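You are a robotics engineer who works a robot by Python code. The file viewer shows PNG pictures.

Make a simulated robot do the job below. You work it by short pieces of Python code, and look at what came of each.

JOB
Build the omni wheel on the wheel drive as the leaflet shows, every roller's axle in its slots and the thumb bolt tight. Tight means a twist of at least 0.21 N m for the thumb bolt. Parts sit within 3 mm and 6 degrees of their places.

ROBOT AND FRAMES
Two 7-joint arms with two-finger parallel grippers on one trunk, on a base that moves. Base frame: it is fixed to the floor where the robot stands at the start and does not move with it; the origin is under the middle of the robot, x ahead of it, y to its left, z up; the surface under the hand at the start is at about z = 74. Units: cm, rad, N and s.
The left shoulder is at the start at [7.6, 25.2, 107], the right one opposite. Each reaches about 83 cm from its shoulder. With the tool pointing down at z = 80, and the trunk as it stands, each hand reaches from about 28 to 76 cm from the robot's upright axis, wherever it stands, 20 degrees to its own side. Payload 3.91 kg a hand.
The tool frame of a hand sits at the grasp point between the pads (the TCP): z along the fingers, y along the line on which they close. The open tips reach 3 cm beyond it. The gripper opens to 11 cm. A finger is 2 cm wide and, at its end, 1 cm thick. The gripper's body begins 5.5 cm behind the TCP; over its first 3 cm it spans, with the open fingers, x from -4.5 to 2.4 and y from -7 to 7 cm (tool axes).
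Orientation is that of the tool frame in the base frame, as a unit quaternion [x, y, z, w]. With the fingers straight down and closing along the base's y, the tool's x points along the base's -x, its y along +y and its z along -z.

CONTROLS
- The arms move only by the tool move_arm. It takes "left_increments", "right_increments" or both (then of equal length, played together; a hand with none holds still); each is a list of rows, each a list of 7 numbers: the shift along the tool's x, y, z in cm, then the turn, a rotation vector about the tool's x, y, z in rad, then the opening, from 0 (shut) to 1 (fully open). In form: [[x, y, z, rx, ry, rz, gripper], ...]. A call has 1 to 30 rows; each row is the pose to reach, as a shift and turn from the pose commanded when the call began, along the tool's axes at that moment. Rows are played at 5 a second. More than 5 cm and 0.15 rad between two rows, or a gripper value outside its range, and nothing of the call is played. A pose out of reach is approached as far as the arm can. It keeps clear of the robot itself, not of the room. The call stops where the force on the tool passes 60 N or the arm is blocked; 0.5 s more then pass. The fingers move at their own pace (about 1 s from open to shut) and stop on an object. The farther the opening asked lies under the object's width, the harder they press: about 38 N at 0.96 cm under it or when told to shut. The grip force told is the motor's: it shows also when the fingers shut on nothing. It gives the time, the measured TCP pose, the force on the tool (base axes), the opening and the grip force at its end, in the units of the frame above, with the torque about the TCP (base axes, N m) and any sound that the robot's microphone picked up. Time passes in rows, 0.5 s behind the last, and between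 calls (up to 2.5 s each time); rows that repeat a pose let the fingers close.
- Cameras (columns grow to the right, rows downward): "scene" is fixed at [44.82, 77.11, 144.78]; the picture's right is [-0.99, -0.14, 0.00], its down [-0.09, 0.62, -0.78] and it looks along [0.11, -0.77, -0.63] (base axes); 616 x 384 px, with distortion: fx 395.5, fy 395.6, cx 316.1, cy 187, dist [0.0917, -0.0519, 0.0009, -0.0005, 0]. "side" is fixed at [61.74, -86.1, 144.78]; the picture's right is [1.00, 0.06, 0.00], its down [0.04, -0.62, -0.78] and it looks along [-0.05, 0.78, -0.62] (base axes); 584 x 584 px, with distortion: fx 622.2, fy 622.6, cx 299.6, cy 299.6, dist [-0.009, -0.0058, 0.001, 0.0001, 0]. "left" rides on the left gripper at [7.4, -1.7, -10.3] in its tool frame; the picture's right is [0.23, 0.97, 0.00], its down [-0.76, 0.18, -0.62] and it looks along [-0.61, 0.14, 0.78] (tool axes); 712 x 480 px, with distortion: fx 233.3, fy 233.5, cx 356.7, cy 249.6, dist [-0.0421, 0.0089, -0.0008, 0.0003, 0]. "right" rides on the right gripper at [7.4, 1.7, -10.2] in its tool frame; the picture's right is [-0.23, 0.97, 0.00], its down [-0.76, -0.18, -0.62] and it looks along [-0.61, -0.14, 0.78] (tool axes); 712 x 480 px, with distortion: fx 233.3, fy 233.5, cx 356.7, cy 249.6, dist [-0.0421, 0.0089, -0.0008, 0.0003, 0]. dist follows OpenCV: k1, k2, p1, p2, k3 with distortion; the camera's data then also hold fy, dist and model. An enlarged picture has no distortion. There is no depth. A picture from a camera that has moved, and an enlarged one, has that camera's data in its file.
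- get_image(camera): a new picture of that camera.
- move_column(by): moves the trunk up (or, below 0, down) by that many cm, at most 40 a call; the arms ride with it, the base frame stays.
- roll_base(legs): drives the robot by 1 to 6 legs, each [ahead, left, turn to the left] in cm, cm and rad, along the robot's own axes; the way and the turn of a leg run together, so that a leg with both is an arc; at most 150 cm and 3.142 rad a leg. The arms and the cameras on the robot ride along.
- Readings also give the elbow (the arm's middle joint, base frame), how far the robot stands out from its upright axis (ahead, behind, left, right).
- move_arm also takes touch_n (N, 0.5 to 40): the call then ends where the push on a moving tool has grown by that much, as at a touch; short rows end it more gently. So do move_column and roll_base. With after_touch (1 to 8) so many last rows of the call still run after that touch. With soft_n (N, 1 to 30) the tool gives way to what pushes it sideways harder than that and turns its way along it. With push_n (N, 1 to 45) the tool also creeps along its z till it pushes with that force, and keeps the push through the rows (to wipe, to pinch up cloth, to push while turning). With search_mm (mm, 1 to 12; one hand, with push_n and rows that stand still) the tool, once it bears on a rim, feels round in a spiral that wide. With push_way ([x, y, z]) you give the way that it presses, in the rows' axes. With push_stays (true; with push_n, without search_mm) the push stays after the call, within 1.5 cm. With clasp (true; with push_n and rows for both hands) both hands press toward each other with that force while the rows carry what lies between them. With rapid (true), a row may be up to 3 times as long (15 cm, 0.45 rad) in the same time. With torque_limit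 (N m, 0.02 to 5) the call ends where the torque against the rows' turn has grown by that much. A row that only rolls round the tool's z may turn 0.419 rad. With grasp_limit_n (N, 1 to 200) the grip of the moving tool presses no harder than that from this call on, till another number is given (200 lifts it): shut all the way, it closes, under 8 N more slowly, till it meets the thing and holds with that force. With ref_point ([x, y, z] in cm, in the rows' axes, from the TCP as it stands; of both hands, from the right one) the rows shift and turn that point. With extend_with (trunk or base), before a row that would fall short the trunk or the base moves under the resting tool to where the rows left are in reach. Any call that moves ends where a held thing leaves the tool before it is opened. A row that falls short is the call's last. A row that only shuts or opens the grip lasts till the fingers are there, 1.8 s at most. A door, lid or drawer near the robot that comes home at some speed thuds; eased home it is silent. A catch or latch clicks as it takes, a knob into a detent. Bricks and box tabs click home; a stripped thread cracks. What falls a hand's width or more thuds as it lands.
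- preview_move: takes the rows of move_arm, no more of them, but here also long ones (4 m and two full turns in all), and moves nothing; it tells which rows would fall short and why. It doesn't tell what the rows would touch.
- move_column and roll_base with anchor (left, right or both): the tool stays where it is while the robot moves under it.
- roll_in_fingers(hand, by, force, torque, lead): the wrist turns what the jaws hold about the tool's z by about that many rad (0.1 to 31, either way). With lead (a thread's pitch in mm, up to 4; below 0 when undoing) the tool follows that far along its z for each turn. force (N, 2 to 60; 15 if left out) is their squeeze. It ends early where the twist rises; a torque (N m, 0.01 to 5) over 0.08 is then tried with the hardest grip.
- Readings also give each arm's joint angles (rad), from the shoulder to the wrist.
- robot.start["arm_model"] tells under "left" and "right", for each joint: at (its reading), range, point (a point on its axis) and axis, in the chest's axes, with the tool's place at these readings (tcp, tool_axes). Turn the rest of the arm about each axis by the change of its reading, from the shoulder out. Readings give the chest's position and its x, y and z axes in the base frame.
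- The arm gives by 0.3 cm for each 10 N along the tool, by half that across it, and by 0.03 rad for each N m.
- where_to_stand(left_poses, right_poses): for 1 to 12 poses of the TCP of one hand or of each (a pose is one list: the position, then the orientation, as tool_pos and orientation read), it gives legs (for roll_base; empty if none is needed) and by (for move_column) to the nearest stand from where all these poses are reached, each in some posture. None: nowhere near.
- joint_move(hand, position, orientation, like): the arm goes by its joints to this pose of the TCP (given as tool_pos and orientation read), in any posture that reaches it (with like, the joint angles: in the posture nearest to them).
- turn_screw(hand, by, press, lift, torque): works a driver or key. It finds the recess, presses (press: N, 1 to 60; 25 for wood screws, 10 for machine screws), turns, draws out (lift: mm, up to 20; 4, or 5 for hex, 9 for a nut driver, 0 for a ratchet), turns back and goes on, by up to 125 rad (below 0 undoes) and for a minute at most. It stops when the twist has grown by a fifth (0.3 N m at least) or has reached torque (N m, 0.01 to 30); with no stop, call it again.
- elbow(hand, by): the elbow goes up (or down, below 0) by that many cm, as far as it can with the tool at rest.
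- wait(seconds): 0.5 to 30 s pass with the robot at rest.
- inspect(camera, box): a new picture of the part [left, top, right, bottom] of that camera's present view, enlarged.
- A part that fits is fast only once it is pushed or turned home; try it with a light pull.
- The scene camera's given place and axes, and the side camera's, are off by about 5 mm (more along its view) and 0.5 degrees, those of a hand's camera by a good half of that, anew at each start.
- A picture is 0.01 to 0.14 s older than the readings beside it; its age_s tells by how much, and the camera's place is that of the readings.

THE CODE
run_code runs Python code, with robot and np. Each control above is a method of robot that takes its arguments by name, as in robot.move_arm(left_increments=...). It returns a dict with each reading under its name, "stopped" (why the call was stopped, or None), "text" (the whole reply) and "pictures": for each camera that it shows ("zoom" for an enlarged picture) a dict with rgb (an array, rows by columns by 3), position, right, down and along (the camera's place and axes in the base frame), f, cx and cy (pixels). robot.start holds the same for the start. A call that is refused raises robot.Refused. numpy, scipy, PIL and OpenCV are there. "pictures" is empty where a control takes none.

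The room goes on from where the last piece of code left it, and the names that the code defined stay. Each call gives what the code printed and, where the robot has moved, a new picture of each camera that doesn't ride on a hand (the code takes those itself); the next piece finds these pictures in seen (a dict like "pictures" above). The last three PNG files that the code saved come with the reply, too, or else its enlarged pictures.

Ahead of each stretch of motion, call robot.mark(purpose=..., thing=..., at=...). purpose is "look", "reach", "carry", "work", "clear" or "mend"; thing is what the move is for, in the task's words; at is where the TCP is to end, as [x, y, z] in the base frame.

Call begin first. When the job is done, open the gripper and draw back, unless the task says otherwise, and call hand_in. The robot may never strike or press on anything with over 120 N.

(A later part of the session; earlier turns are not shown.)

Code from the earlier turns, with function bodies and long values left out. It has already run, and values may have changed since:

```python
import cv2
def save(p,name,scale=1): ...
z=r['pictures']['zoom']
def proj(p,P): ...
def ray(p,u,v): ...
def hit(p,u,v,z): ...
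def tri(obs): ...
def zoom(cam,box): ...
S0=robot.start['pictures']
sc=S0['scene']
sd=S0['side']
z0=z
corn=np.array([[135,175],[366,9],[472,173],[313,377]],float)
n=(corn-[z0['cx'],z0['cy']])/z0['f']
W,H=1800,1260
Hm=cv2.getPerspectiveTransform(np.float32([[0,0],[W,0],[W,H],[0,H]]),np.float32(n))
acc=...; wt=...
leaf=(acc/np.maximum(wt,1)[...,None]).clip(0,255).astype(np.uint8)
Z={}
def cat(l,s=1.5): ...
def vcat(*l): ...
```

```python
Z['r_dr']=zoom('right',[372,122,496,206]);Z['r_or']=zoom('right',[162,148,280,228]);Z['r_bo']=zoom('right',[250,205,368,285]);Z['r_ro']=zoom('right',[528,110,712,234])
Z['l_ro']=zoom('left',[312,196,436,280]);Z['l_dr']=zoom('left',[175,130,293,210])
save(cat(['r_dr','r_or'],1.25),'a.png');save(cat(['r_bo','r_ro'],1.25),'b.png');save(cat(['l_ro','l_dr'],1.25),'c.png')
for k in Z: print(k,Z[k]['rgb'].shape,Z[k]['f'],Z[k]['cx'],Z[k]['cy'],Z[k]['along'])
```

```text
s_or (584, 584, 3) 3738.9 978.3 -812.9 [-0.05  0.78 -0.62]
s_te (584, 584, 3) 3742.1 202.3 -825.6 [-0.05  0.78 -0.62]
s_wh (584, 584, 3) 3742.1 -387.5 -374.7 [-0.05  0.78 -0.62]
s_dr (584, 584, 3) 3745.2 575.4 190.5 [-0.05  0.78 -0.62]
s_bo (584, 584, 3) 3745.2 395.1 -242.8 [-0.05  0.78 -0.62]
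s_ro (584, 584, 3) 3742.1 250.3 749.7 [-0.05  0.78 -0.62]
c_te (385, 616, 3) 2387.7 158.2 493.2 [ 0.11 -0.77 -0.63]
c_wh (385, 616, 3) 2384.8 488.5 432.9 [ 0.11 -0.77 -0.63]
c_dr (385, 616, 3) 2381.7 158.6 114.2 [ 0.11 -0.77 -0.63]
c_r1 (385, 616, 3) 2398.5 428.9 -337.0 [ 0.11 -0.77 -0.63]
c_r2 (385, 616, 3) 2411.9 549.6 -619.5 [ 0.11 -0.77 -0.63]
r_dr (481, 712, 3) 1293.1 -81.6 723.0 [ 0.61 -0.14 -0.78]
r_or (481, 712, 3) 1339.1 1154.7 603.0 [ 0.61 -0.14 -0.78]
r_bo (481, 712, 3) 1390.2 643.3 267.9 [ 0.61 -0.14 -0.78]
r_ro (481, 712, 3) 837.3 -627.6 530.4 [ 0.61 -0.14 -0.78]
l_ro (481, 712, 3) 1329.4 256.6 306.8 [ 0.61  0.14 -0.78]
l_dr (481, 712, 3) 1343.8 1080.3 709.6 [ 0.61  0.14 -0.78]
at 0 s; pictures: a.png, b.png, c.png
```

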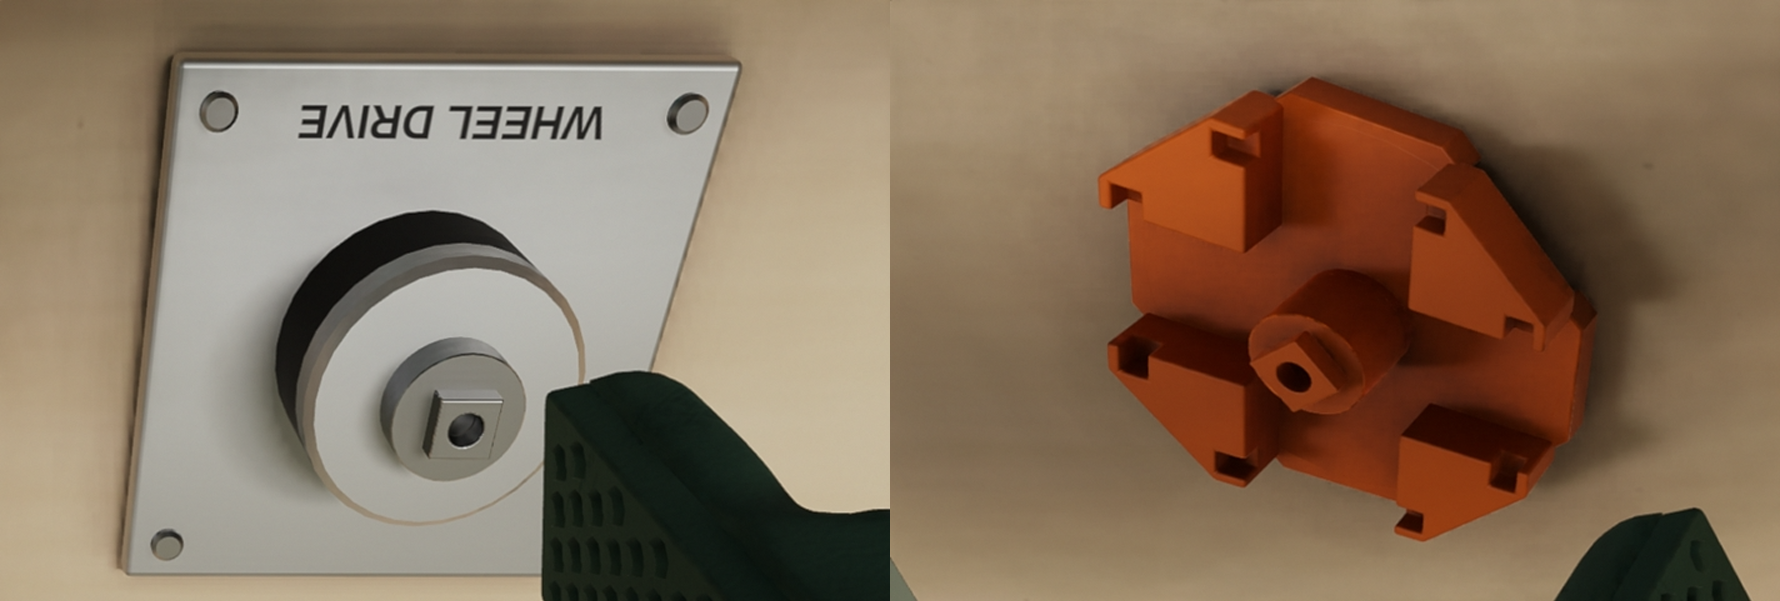

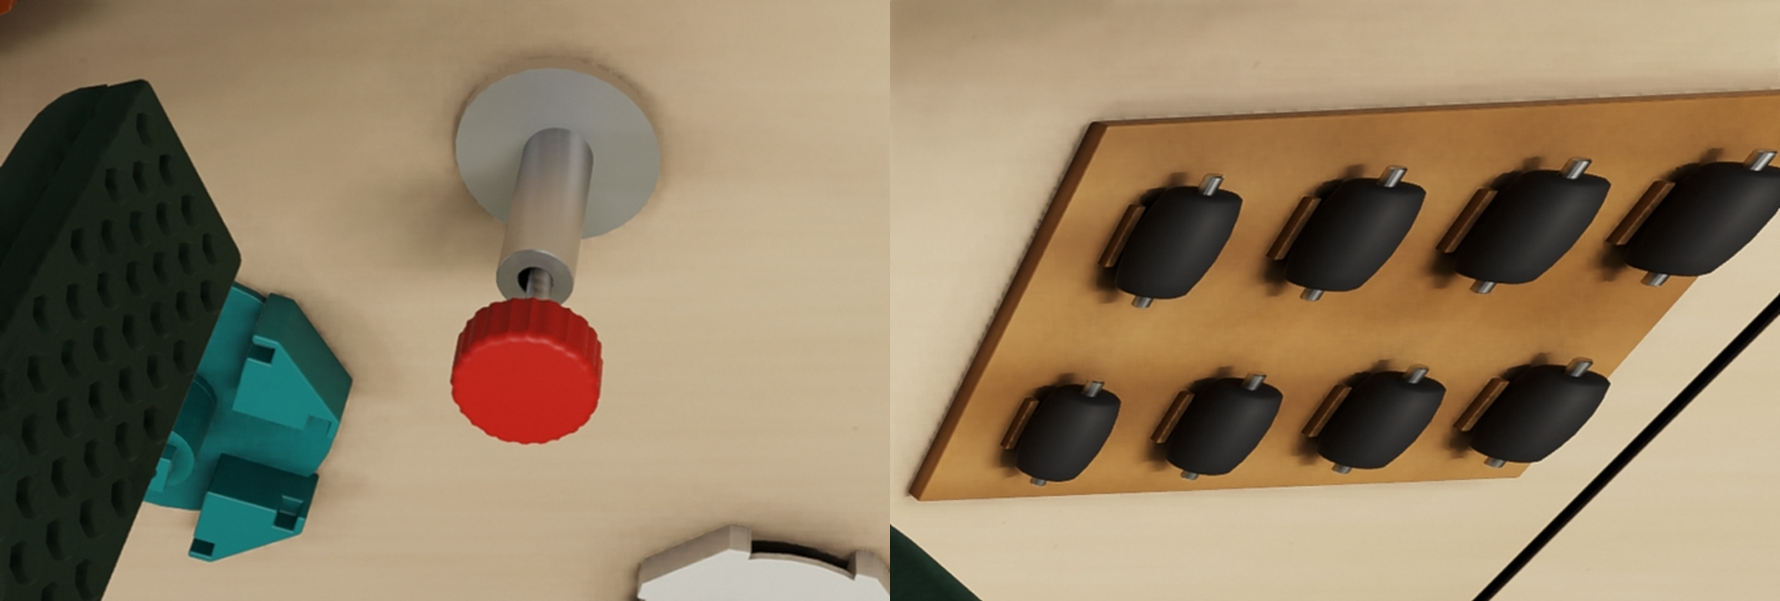

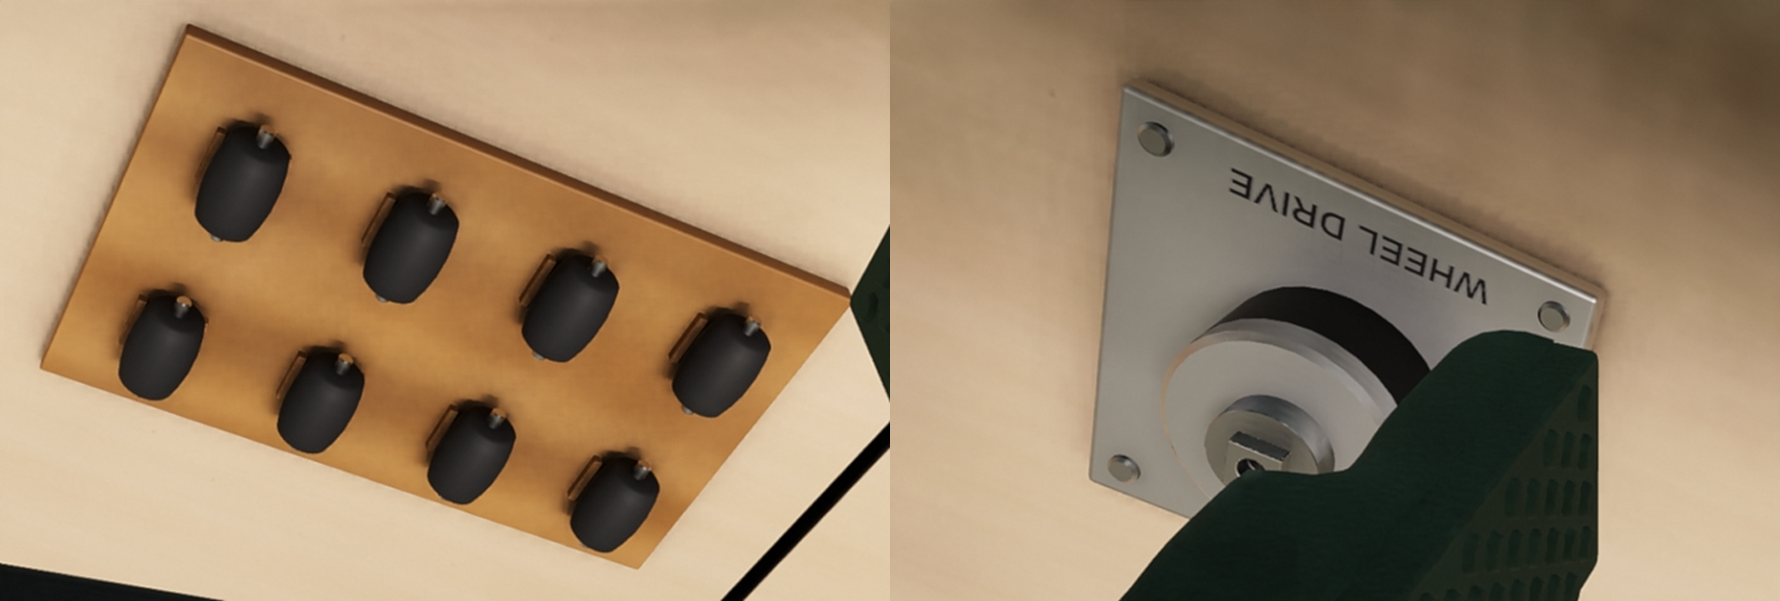

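```python
from scipy.spatial.transform import Rotation as Rot
from scipy.optimize import least_squares
CAM={'s':'side','c':'scene','r':'right','l':'left'}
OBS=[]
def ob(key,s,off,**pts):
    for n,(u,v) in pts.items(): OBS.append((n,key,(u-off+.5)/s-.5,(v+.5)/s-.5))
ob('s_dr',1.5,876,A=(978,553),B=(1171,236),C=(1647,329),D=(1485,660),H=(1309.5,241))
ob('c_dr',2,0,A=(903,289),B=(775,568),C=(338,453),D=(492,189),H=(636,203))
ob('r_dr',1.25,0,A=(219,111),B=(689,114),D=(167,546),H=(465.5,429))
ob('l_dr',1.25,890,A=(1154,139),B=(1552,317),D=(1122,468))
ob('s_or',1.5,0,OR=(426,312));ob('c_te',1.5,0,OR=(688,180),TE=(234,182),BO=(335.5,234));ob('r_or',1.25,890,OR=(1293.5,377))
ob('s_te',1.5,876,TE=(1310.5,328));ob('c_wh',1.5,924,TE=(1653,92.5),WH=(1197,291));ob('s_wh',1.5,0,WH=(446,361))
ob('s_bo',1.5,0,BO=(429,203));ob('r_bo',1.25,0,BO=(526,391))
ob('s_ro',1.5,876,T1=(911,652),T2=(1526,741),T3=(1718,210),T4=(1180,142))
ob('c_r1',1.5,0,T1=(832,171),T2=(319,37));ob('c_r2',1.5,924,T3=(984,421))
ob('r_ro',1.25,890,T1=(1107,126),T2=(921,500),T3=(1518,477));ob('l_ro',1.25,0,T1=(188,37),T2=(41,367),T3=(638,569),T4=(849,297))
# inner block corners
ob('s_or',1.5,0,O1=(441,238),O2=(270,392),O3=(434,520),O4=(608,361))
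ob('r_or',1.25,890,O1=(1410,308),O2=(1245,251),O3=(1246,386),O4=(1402,436))
ob('s_te',1.5,876,E1=(1292,251),E2=(1144,404),E3=(1329,535),E4=(1473,376))
ob('r_bo',1.25,0,E1=(233,408),E4=(208,490))
ob('c_te',1.5,0,E1=(235,250),E4=(170,217),O1=(695,249),O2=(747,214),O4=(618,217))
CORR={c:np.zeros(6) for c in 'sclr'}
def cor(p,c,cv=None):
    cv=CORR[c] if cv is None else cv
    R=np.stack([p['right'],p['down'],p['along']],1); q=dict(p)
    q['position']=p['position']+R@cv[:3]; R=R@Rot.from_rotvec(cv[3:]).as_matrix()
    q['right'],q['down'],q['along']=R.T; return q
def C(k): return cor(Z[k],k[0])
LEVEL=[['A','B','C','D'],['T1','T2','T3','T4'],['O1','O2','O3','O4'],['E1','E2','E3','E4']]
KNOWN={}
def BA(verbose=True):
    global PT
    names=sorted({o[0] for o in OBS})
    X0=[KNOWN[n][0] if n in KNOWN else tri([(C(k),u,v) for m,k,u,v in OBS if m==n])[0] for n in names]
    def res(x):
        cv={c:x[6*i:6*i+6] for i,c in enumerate('sclr')};X=dict(zip(names,x[24:].reshape(-1,3)))
        cams={k:cor(Z[k],k[0],cv[k[0]]) for k in {o[1] for o in OBS}}
        r=[]
        for n,k,u,v in OBS:
            p=cams[k];d=X[n]-p['position'];r+=list((proj(p,X[n])[0]-[u,v])/p['f']*(d@p['along'])/0.03)
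        for c in 'sclr':
            s=1 if c in 'sc' else .55
            r+=list(cv[c][:3]/(np.array([.4,.4,.6])*s))+list(cv[c][3:]/(.007*s))
        for L in LEVEL:
            zz=np.array([X[n][2] for n in L]);r+=list((zz-zz.mean())/.02)
        for n,(P,s) in KNOWN.items(): r+=list((X[n]-P)/s)
        return np.array(r)
    s=least_squares(res,np.concatenate([np.concatenate([CORR[c] for c in 'sclr']),np.ravel(X0)]),x_scale='jac')
    for i,c in enumerate('sclr'): CORR[c]=s.x[6*i:6*i+6]; print(c,CORR[c][:3],np.degrees(CORR[c][3:]))
    PT=dict(zip(names,s.x[24:].reshape(-1,3)))
    e=s.fun[:2*len(OBS)].reshape(-1,2)*.03
    print('rms',np.sqrt((e**2).mean()),[(o[0],o[1],np.round(x,2)) for o,x in zip(OBS,e) if np.linalg.norm(x)>.06])
    if verbose:
        for n in names: print(n,PT[n])
BA()
for a,b in ['AB','DC','AD','BC']: d=PT[b]-PT[a];print(a,b,np.linalg.norm(d),np.degrees(np.arctan2(d[1],d[0])))
for a,b in [('T1','T2'),('T2','T3'),('O2','O4'),('O3','O1'),('E2','E4'),('E3','E1')]: d=PT[b]-PT[a];print(a,b,np.linalg.norm(d),np.degrees(np.arctan2(d[1],d[0])))
```

```text
s [-0.45 -0.09 -0.19] [-0.25  0.46 -0.03]
c [-0.13 -0.32  0.34] [-0.25  0.3  -0.02]
l [0.17 0.11 0.06] [-0.24  0.28 -0.31]
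r [-0.08 -0.05  0.29] [0.07 0.36 0.17]
rms 0.018943193739146956 [('T1', 'l_ro', array([-0.02, -0.09]))]
A [43.   -8.38 74.86]
B [45.33  1.36 74.86]
BO [ 55.62 -24.47  83.66]
C [55.07 -0.96 74.86]
D [ 52.75 -10.71  74.86]
E1 [ 60.46 -35.58  75.89]
E2 [ 58.46 -38.34  75.89]
E3 [ 61.19 -40.34  75.89]
E4 [ 63.17 -37.58  75.89]
H [49.04 -4.65 79.68]
O1 [ 43.81 -36.66  76.74]
O2 [ 41.91 -39.43  76.73]
O3 [ 44.68 -41.36  76.73]
O4 [ 46.64 -38.61  76.72]
OR [ 44.24 -39.02  78.24]
T1 [48.29 17.08 74.6 ]
T2 [61.96 14.5  74.61]
T3 [66.4  37.99 74.59]
T4 [52.68 40.44 74.6 ]
TE [ 60.83 -37.95  77.36]
WH [ 74.82 -24.05  76.35]
A B 10.011650061122737 76.57476869340887
D C 10.020480765028793 76.55795308077072
A D 10.016278556061101 -13.470107312305414
B C 10.019214885225411 -13.419599487578324
T1 T2 13.90586669937862 -10.681155681220206
T2 T3 23.906452716989257 79.28837122199572
O2 O4 4.800907991223442 9.871699896987414
O3 O1 4.7824771062844755 100.40731676859852
E2 E4 4.772408791403443 9.15881059461684
E3 E1 4.813176328473771 98.7249671232272
at 0 s; pictures: none, as the robot has not moved
```

```python
def ortho(p,c,z,yaw=0,half=5.5,ppc=80,grid=1.0):
    # picture right = local +x (yaw), up = local +y
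    n=int(2*half*ppc);a=np.radians(yaw);ex=np.array([np.cos(a),np.sin(a),0]);ey=np.array([-np.sin(a),np.cos(a),0])
    return plane(p,np.array([c[0],c[1],z]),ex,ey,half,ppc,grid)
def plane(p,o,ex,ey,half=5.5,ppc=80,grid=1.0):
    n=int(2*half*ppc)
    u,v=np.meshgrid((np.arange(n)-n/2)/ppc,-(np.arange(n)-n/2)/ppc)
    P=o+u.reshape(-1,1)*ex+v.reshape(-1,1)*ey
    m=proj(p,P).reshape(n,n,2).astype(np.float32)
    im=cv2.remap(p['rgb'],m[...,0],m[...,1],cv2.INTER_CUBIC)
    if grid:
        g=im.copy()
        for k in np.arange(-int(half/grid),int(half/grid)+1):
            t=int(round(n/2+k*grid*ppc));col=(255,255,0) if k==0 else (255,255,255)
            cv2.line(g,(t,0),(t,n),col,1);cv2.line(g,(0,t),(n,t),col,1)
        im=cv2.addWeighted(im,.65,g,.35,0)
    return im
def hcat(*l): return np.concatenate(l,1)
save(hcat(ortho(C('s_te'),PT['TE'],75.89,54),ortho(C('s_or'),PT['OR'],76.73,55.1)),'a.png')
save(hcat(ortho(C('s_te'),PT['TE'],77.36,54,2,110,.5),ortho(C('s_or'),PT['OR'],78.24,10.1,2,110,.5),ortho(C('s_dr'),PT['H'],79.68,-13.44,2,110,.5),ortho(C('r_dr'),PT['H'],79.68,-13.44,2,110,.5)),'b.png')
def px(k,u,v,s,off): return (C(k),(u-off+.5)/s-.5,(v+.5)/s-.5)
print(tri([px('s_ro',1007,537,1.5,876),px('c_r1',742,221,1.5,0)]),tri([px('s_ro',1190,562,1.5,876),px('c_r1',578,180,1.5,0)]))
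print(tri([px('s_ro',1310,579,1.5,876),px('c_r1',472,148,1.5,0)]),tri([px('s_ro',1496,606,1.5,876),px('c_r1',315,110,1.5,0)]))
print(tri([px('s_ro',1475,203,1.5,876),px('c_r2',1285,330,1.5,924)]),tri([px('s_ro',1643,224,1.5,876),px('c_r2',1103,276,1.5,924)]))
print(tri([px('s_ro',1199,167,1.5,876),px('c_r2',1595,429,1.5,924)]),tri([px('s_ro',1365,188,1.5,876),px('c_r2',1405,372,1.5,924)]))
```

```text
(array([50.19, 19.99, 75.83]), [0.02611880397742875, 0.026118803977426323]) (array([54.35, 19.26, 75.81]), [0.01408698655014937, 0.014086986550164035])
(array([57.09, 18.67, 75.86]), [0.03173602763524036, 0.03173602763523369]) (array([61.24, 17.95, 75.8 ]), [0.01602638196927938, 0.016026381969283594])
(array([60.33, 35.77, 75.81]), [0.02524030056548637, 0.025240300565484187]) (array([64.48, 35.05, 75.79]), [0.041960516350798456, 0.04196051635079701])
(array([53.44, 37.09, 75.81]), [0.03161642784465935, 0.03161642784467167]) (array([57.6 , 36.36, 75.79]), [0.03453882261103001, 0.0345388226110363])
at 0 s; pictures: a.png, b.png
```

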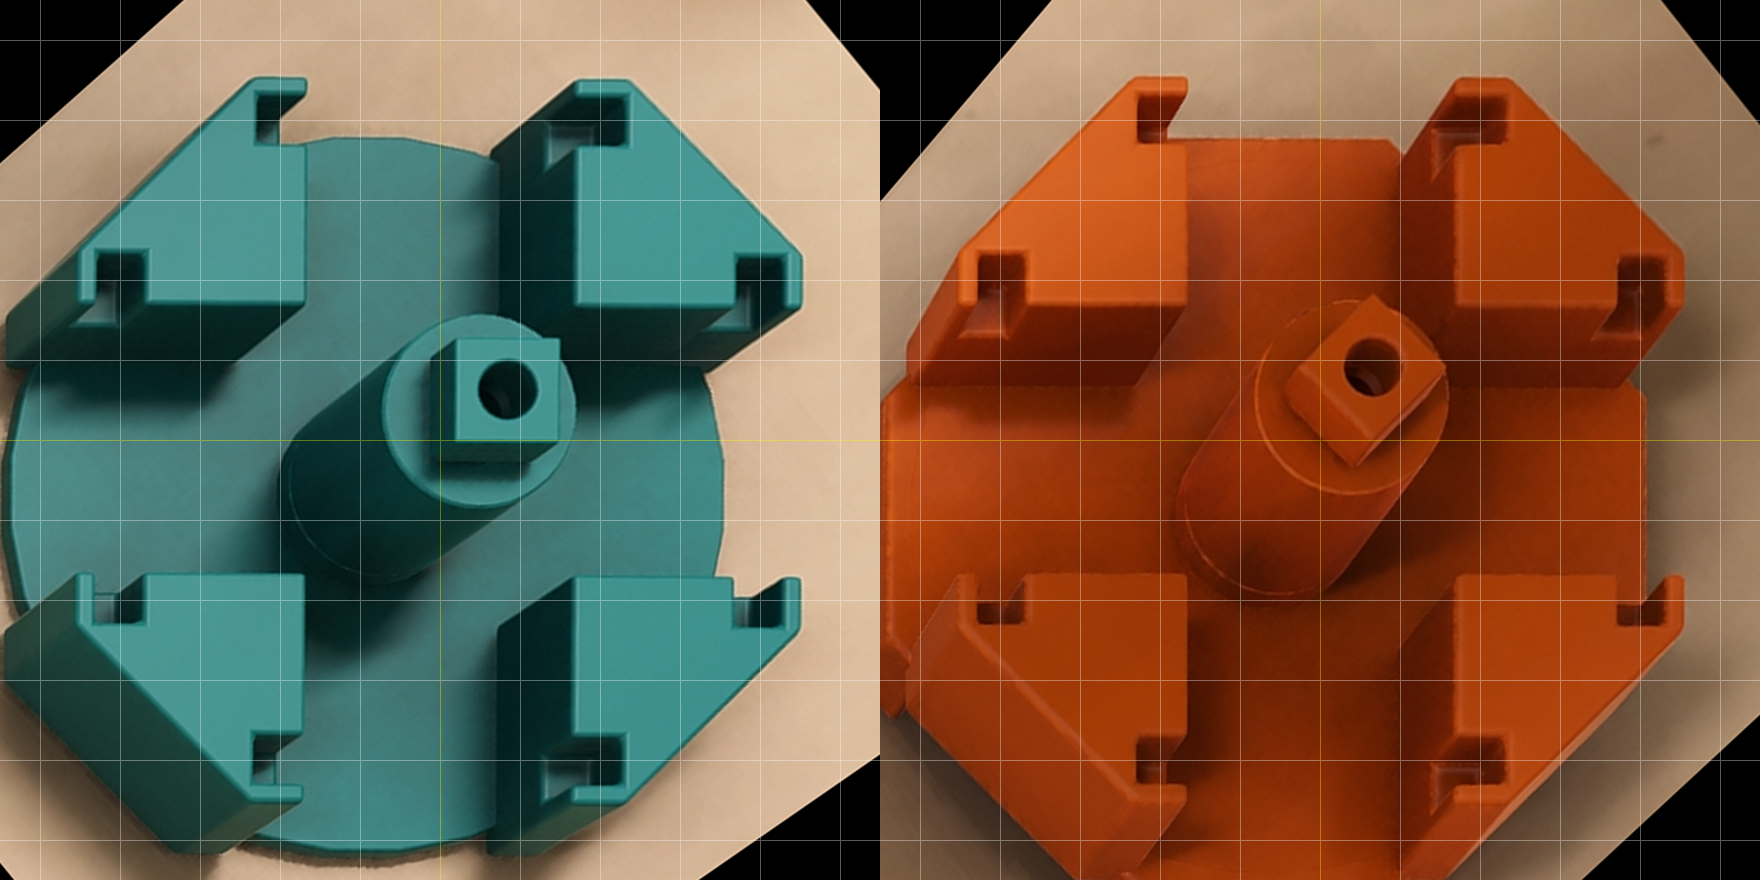

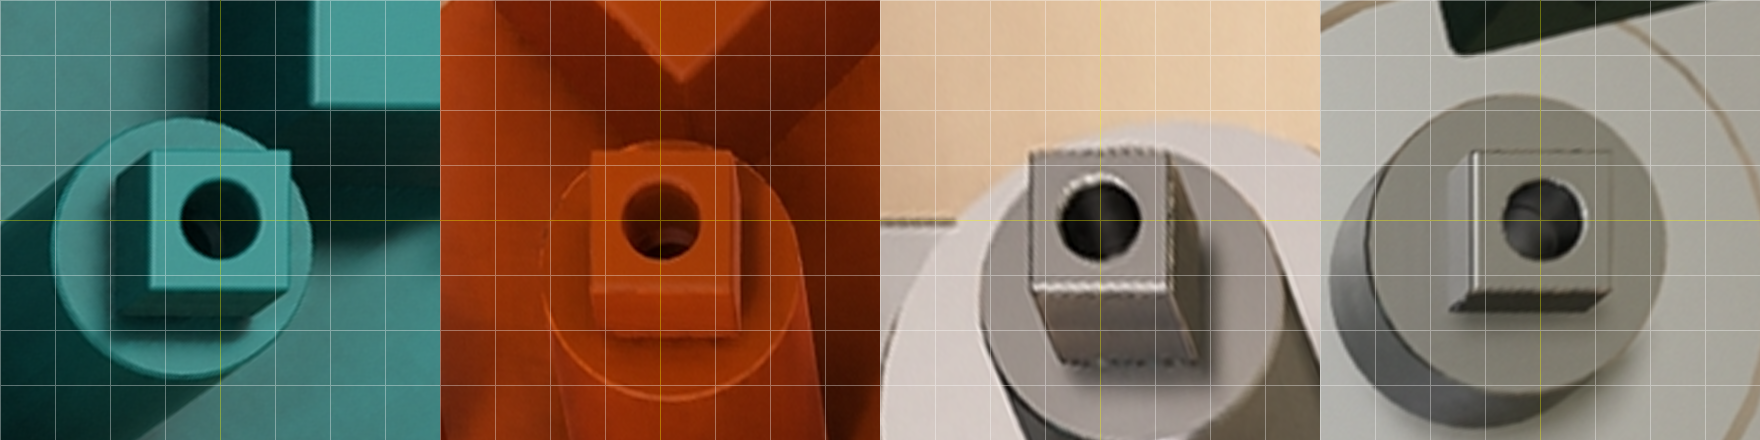

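```python
ST=robot.start
def pose(h,st=None):
    st=st or ST
    return np.array(st[h+'_tool_pos']),Rot.from_quat(st[h+'_orientation'])
RAW={'s':sd,'c':sc}
def zat(key,P,w=None):
    c=key[0]
    p=RAW[c] if c in 'sc' else robot.get_image(camera=CAM[c])['pictures'][CAM[c]]
    Hh,Ww=p['rgb'].shape[:2]
    w=w or Ww/6; h=w*Hh/Ww
    u,v=proj(cor(p,c),P)[0]
    u=np.clip(u,w/2,Ww-w/2);v=np.clip(v,h/2,Hh-h/2)
    Z[key]=zoom(CAM[c],[round(u-w/2),round(v-h/2),round(u+w/2),round(v+h/2)]);return Z[key]
def draw(k,lines=(),pts=(),s=1.5,col=(0,255,0)):
    p=C(k);im=cv2.resize(p['rgb'],None,fx=s,fy=s,interpolation=cv2.INTER_CUBIC)
    f=lambda P:np.int32(np.round(((proj(p,P)+.5)*s-.5)*16))
    for L in lines: cv2.polylines(im,[f(L)],False,col,1,cv2.LINE_AA,4)
    for P in pts: cv2.circle(im,tuple(int(t) for t in f(P)[0]),32,(255,0,255),-1,cv2.LINE_AA,4)
    return im
def fingers(h):
    p,R=pose(h);w=ST[h+'_gripper_width']/2
    return [p+R.apply([[-1,s*w,0],[-1,s*w,3],[1,s*w,3],[1,s*w,0]]) for s in(-1,1)]+[p+R.apply([[-1,s*w,3],[-1,s*(w+1),3],[1,s*(w+1),3],[1,s*w,3]]) for s in(-1,1)]
def gam(im,g=.6): return (255*(im/255.)**g).astype(np.uint8)
pr,Rr=pose('right');pl,Rl=pose('left')
zat('s_fr',pr+[0,0,-1],120);zat('c_fr',pr+[0,0,-1]);zat('l_fr',pr+[0,2,-1],160)
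save(gam(draw('s_fr',fingers('right'))),'a.png');save(gam(draw('c_fr',fingers('right'),s=2)),'b.png')
zat('r_f1',pr+[0,-5.5,-2]);zat('r_f2',pr+[0,5.5,-2]);zat('l_f1',pl+[0,-5.5,-2]);zat('l_f2',pl+[0,5.5,-2])
save(gam(vcat(hcat(draw('r_f1',fingers('right'),s=1.25),draw('r_f2',fingers('right'),s=1.25)),hcat(draw('l_f1',fingers('left'),s=1.25),draw('l_f2',fingers('left'),s=1.25)))),'c.png')
```

```text
at 0 s; pictures: a.png, b.png, c.png
```

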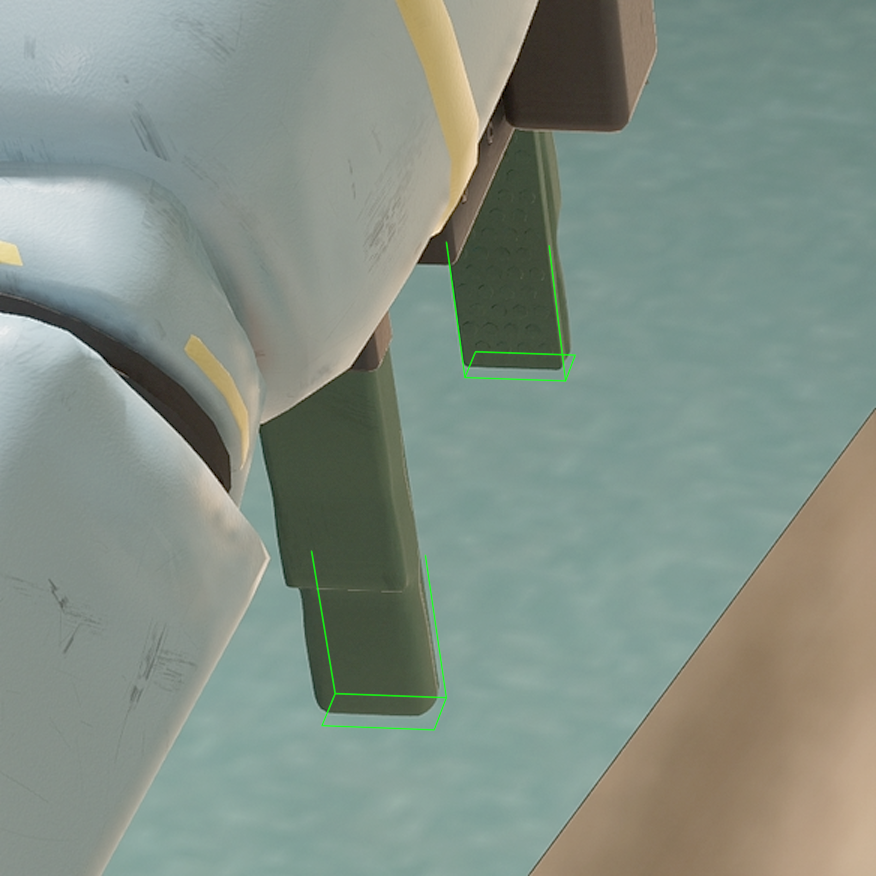

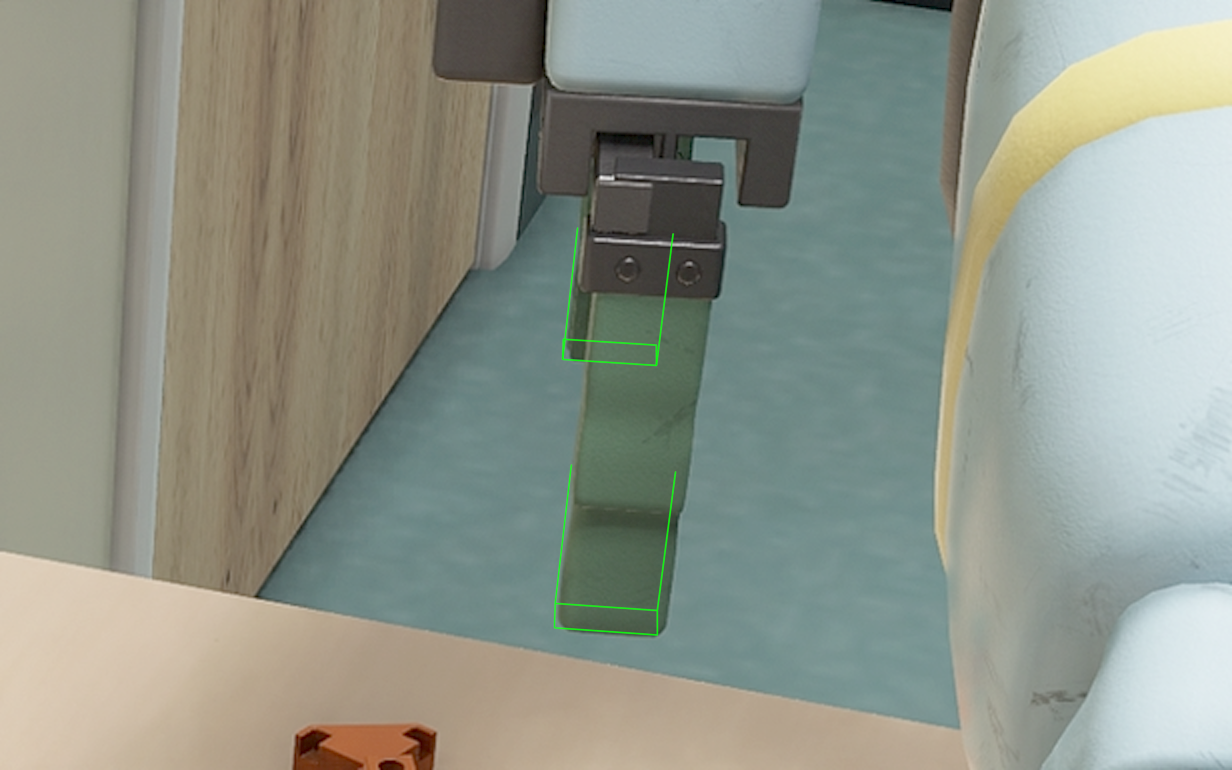

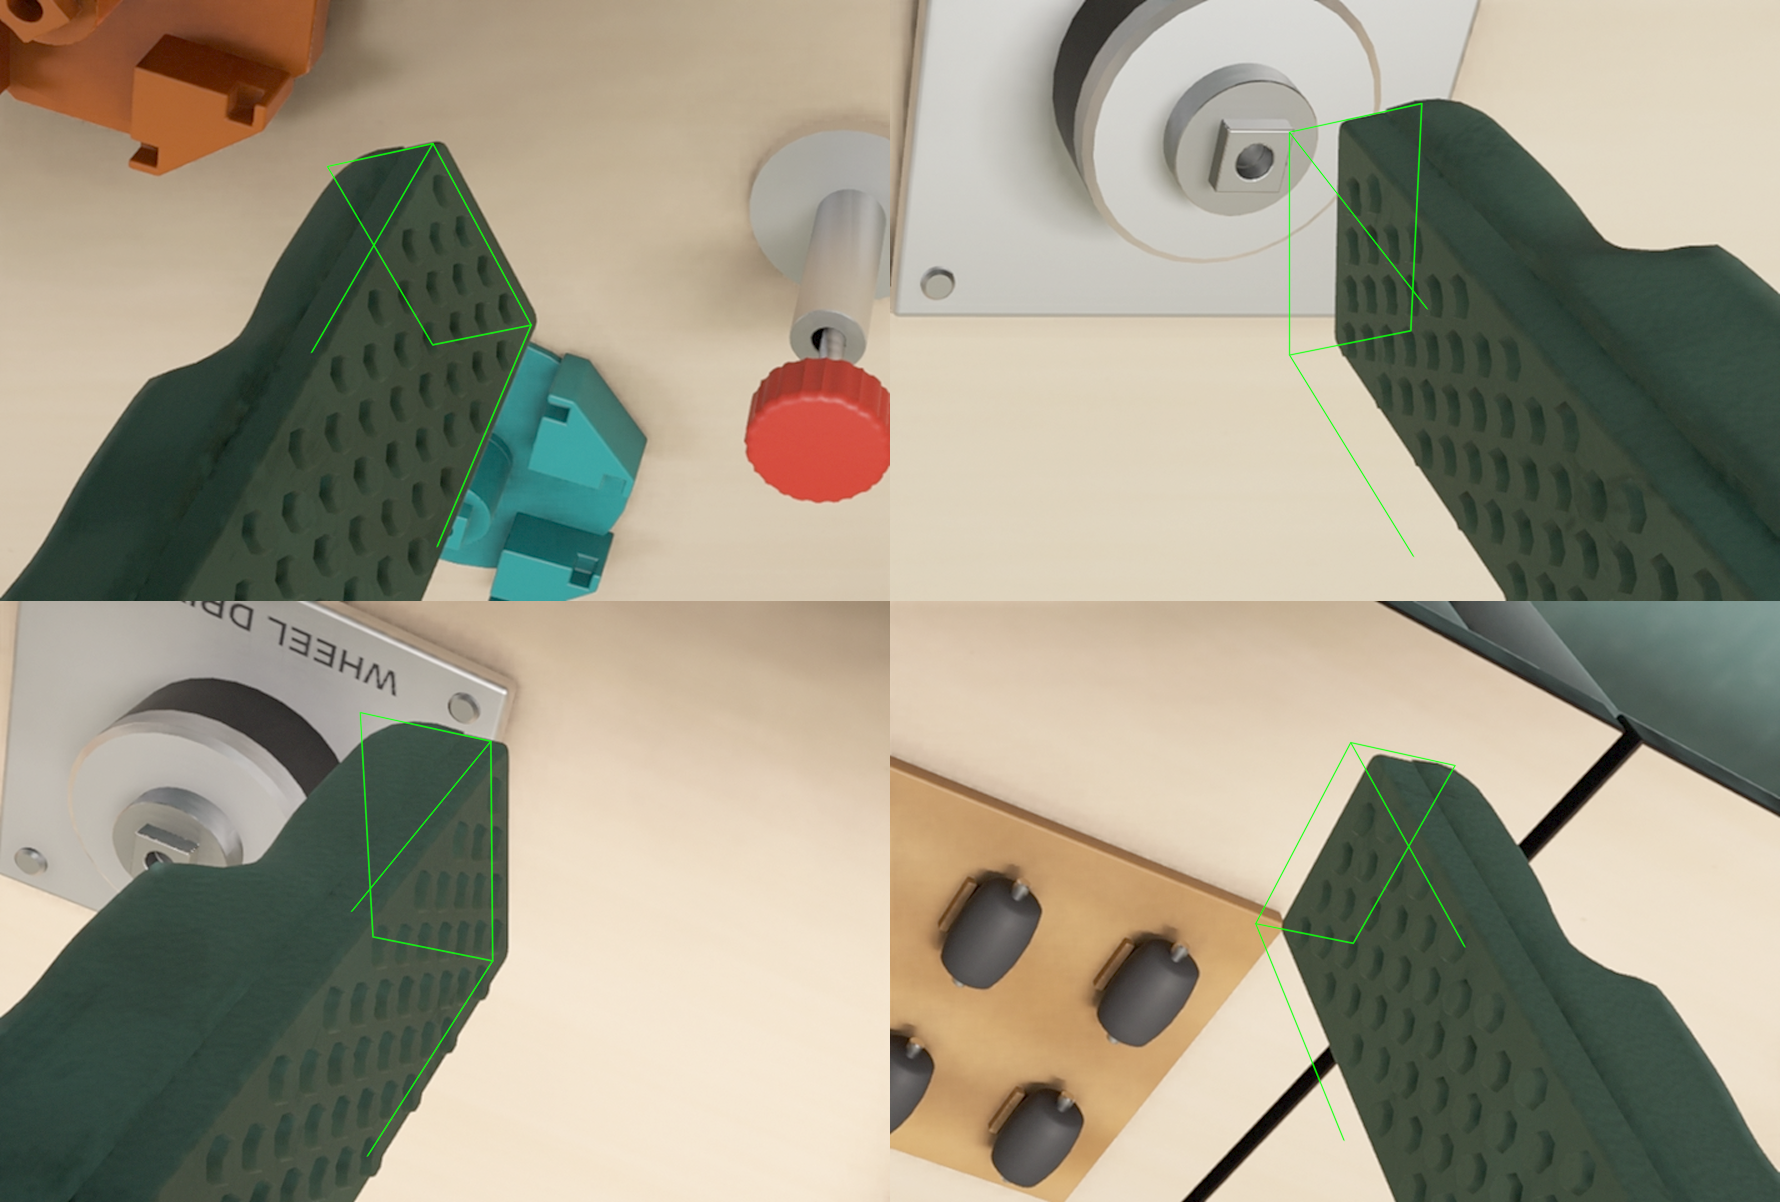

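```python
FOBS=[]
def fob(key,h,s,off,offv,*l):
    p,R=pose(h);w=ST[h+'_gripper_width']/2
    for sx,sy,u,v in l: FOBS.append((key,p,R,w,sx,sy,(u-off+.5)/s-.5,(v-offv+.5)/s-.5))
fob('r_f1','right',1.25,0,0,(1,-1,440,139),(-1,-1,538,321));fob('r_f2','right',1.25,890,0,(1,1,1340,121),(-1,1,1335,343))
fob('l_f1','left',1.25,0,601,(1,-1,508,742),(-1,-1,508,955));fob('l_f2','left',1.25,890,601,(1,1,1376,752),(-1,1,1281,925))
fob('s_fr','right',1.5,0,0,(1,1,464,368),(-1,1,563,371));fob('c_fr','right',2,0,0,(-1,-1,570,359))
FP=np.array([1.,0,3.])
def BA(verbose=True):
    global PT,FP
    names=sorted({o[0] for o in OBS})
    X0=[tri([(C(k),u,v) for m,k,u,v in OBS if m==n])[0] for n in names]
    def res(x):
        cv={c:x[6*i:6*i+6] for i,c in enumerate('sclr')};X=dict(zip(names,x[27:].reshape(-1,3)));fp=x[24:27]
        cams={k:cor(Z[k],k[0],cv[k[0]]) for k in {o[1] for o in OBS}|{o[0] for o in FOBS}}
        r=[]
        for n,k,u,v in OBS:
            p=cams[k];d=X[n]-p['position'];r+=list((proj(p,X[n])[0]-[u,v])/p['f']*(d@p['along'])/0.03)
        for k,tp,R,w,sx,sy,u,v in FOBS:
            P=tp+R.apply([sx*fp[0],sy*(w+fp[1]),fp[2]])
            p=cams[k];d=P-p['position'];r+=list((proj(p,P)[0]-[u,v])/p['f']*(d@p['along'])/0.03)
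        for c in 'sclr':
            s=1 if c in 'sc' else .55
            r+=list(cv[c][:3]/(np.array([.4,.4,.6])*s))+list(cv[c][3:]/(.007*s))
        for L in LEVEL:
            zz=np.array([X[n][2] for n in L]);r+=list((zz-zz.mean())/.02)
        for n,(P,s) in KNOWN.items(): r+=list((X[n]-P)/s)
        r+=list((fp-[1,0,3])/.15)
        return np.array(r)
    s=least_squares(res,np.concatenate([np.concatenate([CORR[c] for c in 'sclr']),FP,np.ravel(X0)]),x_scale='jac')
    for i,c in enumerate('sclr'): CORR[c]=s.x[6*i:6*i+6]; print(c,CORR[c][:3],np.degrees(CORR[c][3:]))
    PT=dict(zip(names,s.x[27:].reshape(-1,3)));FP=s.x[24:27];print('FP',FP)
    e=s.fun[:2*len(OBS+FOBS)].reshape(-1,2)*.03
    print('rms',np.sqrt((e**2).mean()),[(o[0],o[1],np.round(x,2)) for o,x in zip(OBS+FOBS,e) if np.linalg.norm(x)>.06])
    if verbose:
        for n in names: print(n,PT[n])
BA()
def Q(yaw): return Rot.from_euler('z',yaw,degrees=True)*Rot.from_quat([0,1,0,0])
def P7(p,yaw): return [float(t) for t in p]+[float(t) for t in Q(yaw).as_quat()]
Hc=PT['H']
rp=[P7([60.8,-38,77.4],9),P7([44.2,-39,78],10),P7([74.8,-24,77.5],0),P7([55.6,-24.5,85],0),P7([49,-4.6,83],31.6),P7([49,-4.6,85],-13.4),P7([49,-4.6,99],0)]
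lp=[P7([52.3,19.6,78.2],-10.7),P7([62.4,35.4,78.2],-10.7)]+[P7([49,-4.6,83],y) for y in (-13.4,-58.4,-103.4,31.6)]
print(robot.where_to_stand(left_poses=lp)['text']);print(robot.where_to_stand(right_poses=rp)['text'])
save(hcat(ortho(C('s_wh'),PT['WH'],PT['WH'][2]-1.5,0),ortho(C('c_wh'),PT['WH'],PT['WH'][2]-1.5,0)),'a.png')
sdc=cor(sd,'s');scc=cor(sc,'c')
print('leaflet',tri([(sdc,381,350),(scc,270,176)]),tri([(sdc,517,115),(scc,209,85)]),hit(scc,181,291,74),hit(sdc,501,377,74))
```

```text
s [-0.15  0.12 -0.47] [-0.22  0.35 -0.1 ]
c [-0.08 -0.46  0.32] [-0.32  0.23 -0.14]
l [-0.06  0.11 -0.02] [-0.2   0.43 -0.38]
r [-0.34 -0.01  0.43] [0.04 0.51 0.11]
FP [0.98 0.1  3.01]
rms 0.018669140676507705 [('T1', 'l_ro', array([-0.02, -0.09])), ('O1', 'c_te', array([-0.06,  0.02]))]
A [43.08 -8.58 74.76]
B [45.39  1.19 74.76]
BO [ 55.76 -24.66  83.55]
C [55.16 -1.1  74.75]
D [ 52.84 -10.89  74.75]
E1 [ 60.64 -35.77  75.75]
E2 [ 58.64 -38.54  75.75]
E3 [ 61.38 -40.54  75.75]
E4 [ 63.36 -37.77  75.75]
H [49.12 -4.83 79.58]
O1 [ 43.95 -36.89  76.61]
O2 [ 42.06 -39.67  76.6 ]
O3 [ 44.83 -41.6   76.59]
O4 [ 46.79 -38.84  76.59]
OR [ 44.39 -39.25  78.11]
T1 [48.32 16.95 74.51]
T2 [62.02 14.4  74.51]
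T3 [66.42 37.96 74.5 ]
T4 [52.67 40.4  74.5 ]
TE [ 61.01 -38.14  77.22]
WH [ 75.   -24.18  76.21]
legs: [[0.0, 0.0, -0.262]]
by: 0.0
legs: [[15.0, 0.0, 0.0]]
by: 0.0
leaflet (array([ 70.8 , -11.89,  74.73]), [0.1276561761676264, 0.1276561761676035]) (array([ 83.49,  -2.96, 108.71]), [4.220826962068459, 4.220826962068445]) [80.27 28.98 74.  ] [ 89.7  -16.05  74.  ]
at 0 s; pictures: scene, side, a.png
```

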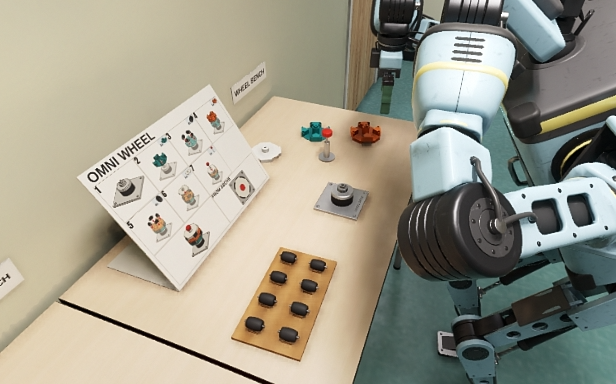

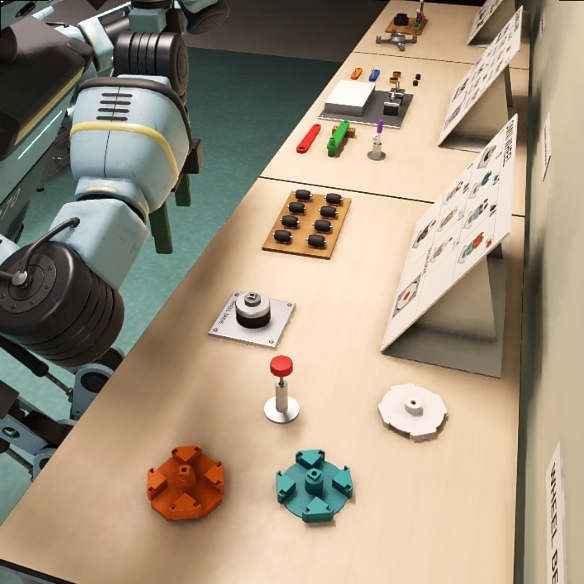

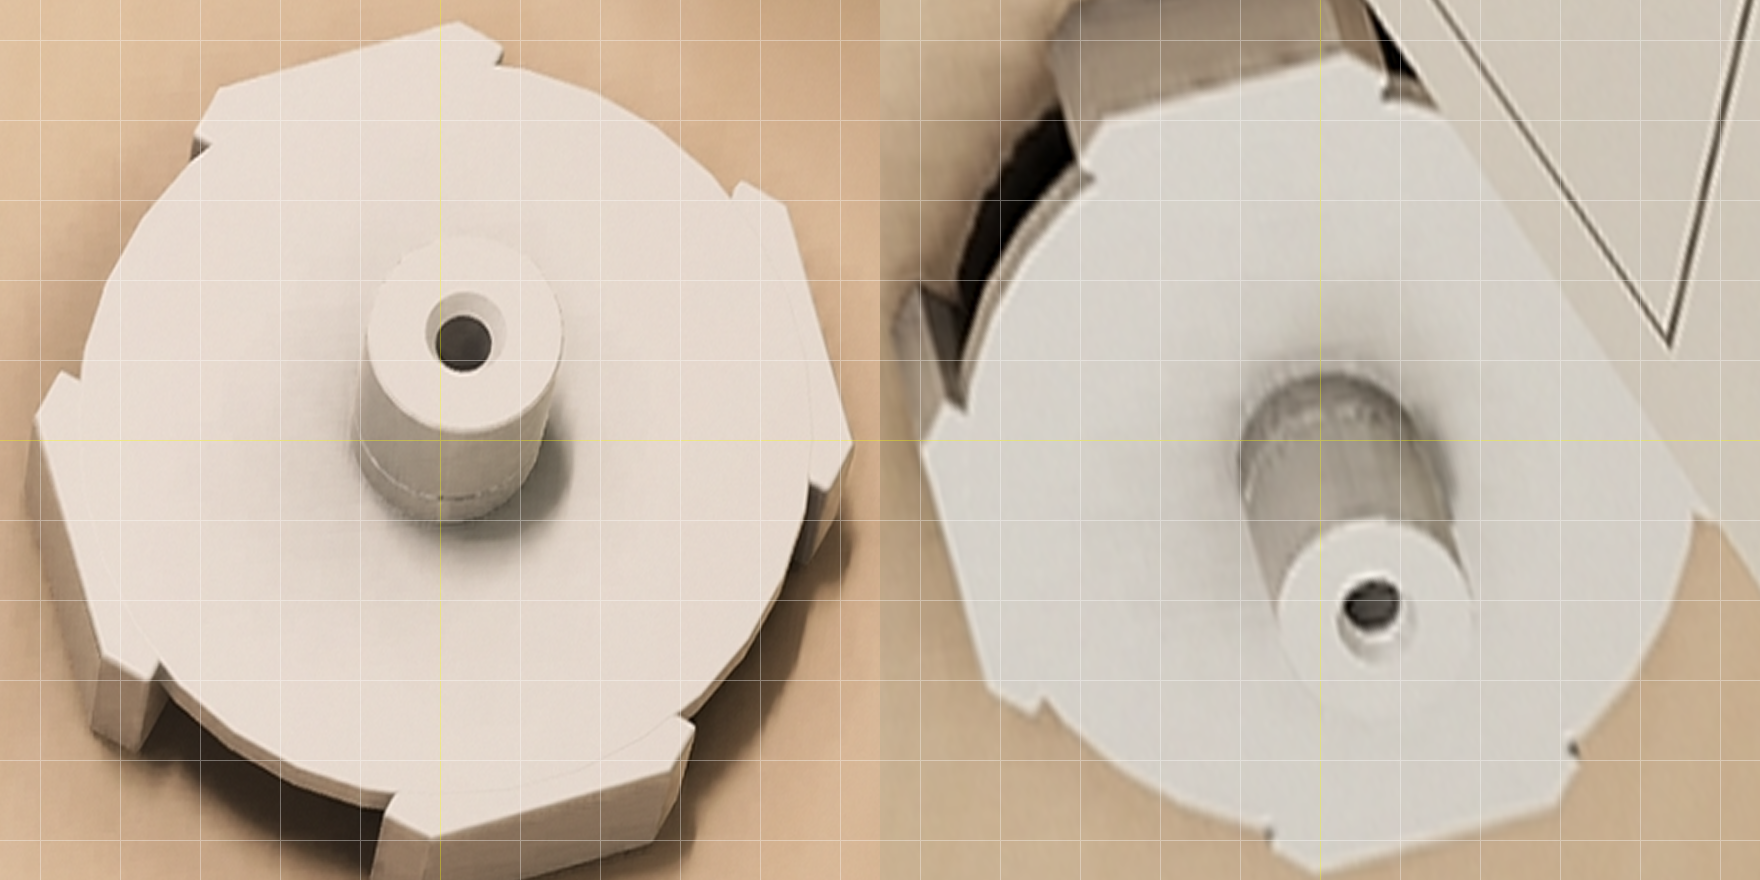

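```python
from scipy.spatial.transform import Slerp
CMD={h:pose(h) for h in('left','right')}
GR={'left':11.,'right':11.}
def row(h,p,R,w):
    p0,R0=CMD[h]
    return [float(t) for t in R0.inv().apply(np.array(p)-p0)]+[float(t) for t in (R0.inv()*R).as_rotvec()]+[float(np.clip(w/11,0,1))]
def prev(h,l):
    r=robot.preview_move(**{h+'_increments':[row(h,p,Q(y) if np.isscalar(y) else y,11) for p,y in l]});return r['text']
for l in [[([61,-38,85],9),([61,-38,77.3],9),([61,-38,92],9),([49,-4.8,90],31.6),([49,-4.8,82],31.6)],
          [([44.4,-39.2,85],10),([44.4,-39.2,78],10),([49,-4.8,90],-13.4),([49,-4.8,85],-13.4)],
          [([75,-24.2,85],15),([75,-24.2,77.3],15)],[([75,-24.2,78],0)],[([55.7,-24.7,85],0),([55.7,-24.7,99],0),([49,-4.8,99],0)]]:
    print(prev('right',l));print('--')
for y in(-13.4,-58.4,-103.4,31.6,76.6):
    print(y,prev('left',[([52.3,19.6,78.2],-10.7),([49,-4.8,90],y),([49,-4.8,83],y)]))
print(prev('left',[([62.4,35.4,78.2],-10.7),([62.4,35.4,85],-10.7)]))
print('edge',hit(sdc,0,556,74),hit(sdc,260,178,74),hit(sdc,130,362,74))
```

```text
every row is in reach
--
every row is in reach
--
right hand would fall short: row 1, 2 (row 1: joint 7 at its end (1 is at the shoulder); short by 5.3 cm and 0.035 rad; the last pose is in reach with the trunk moved by -20.0 cm; with extend_with the robot looks for a place from which the rows are in reach)
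--
right hand would fall short: row 1 (row 1: joint 7 at its end (1 is at the shoulder); short by 4.4 cm and 0.0 rad; the last pose is in reach with the trunk moved by -20.0 cm; with extend_with the robot looks for a place from which the rows are in reach)
--
every row is in reach
--
-13.4 every row is in reach
-58.4 every row is in reach
-103.4 left hand would fall short: row 2, 3 (row 2: joint 7 at its end (1 is at the shoulder); short by 10.1 cm and 0.593 rad; another posture of the arm reaches the last pose; with extend_with the robot looks for a place from which the rows are in reach)
31.6 every row is in reach
76.6 every row is in reach
every row is in reach
edge [ 23.72 -50.01  74.  ] [44.62 47.01 74.  ] [ 30.44 -16.47  74.  ]
at 0 s; pictures: scene, side
```

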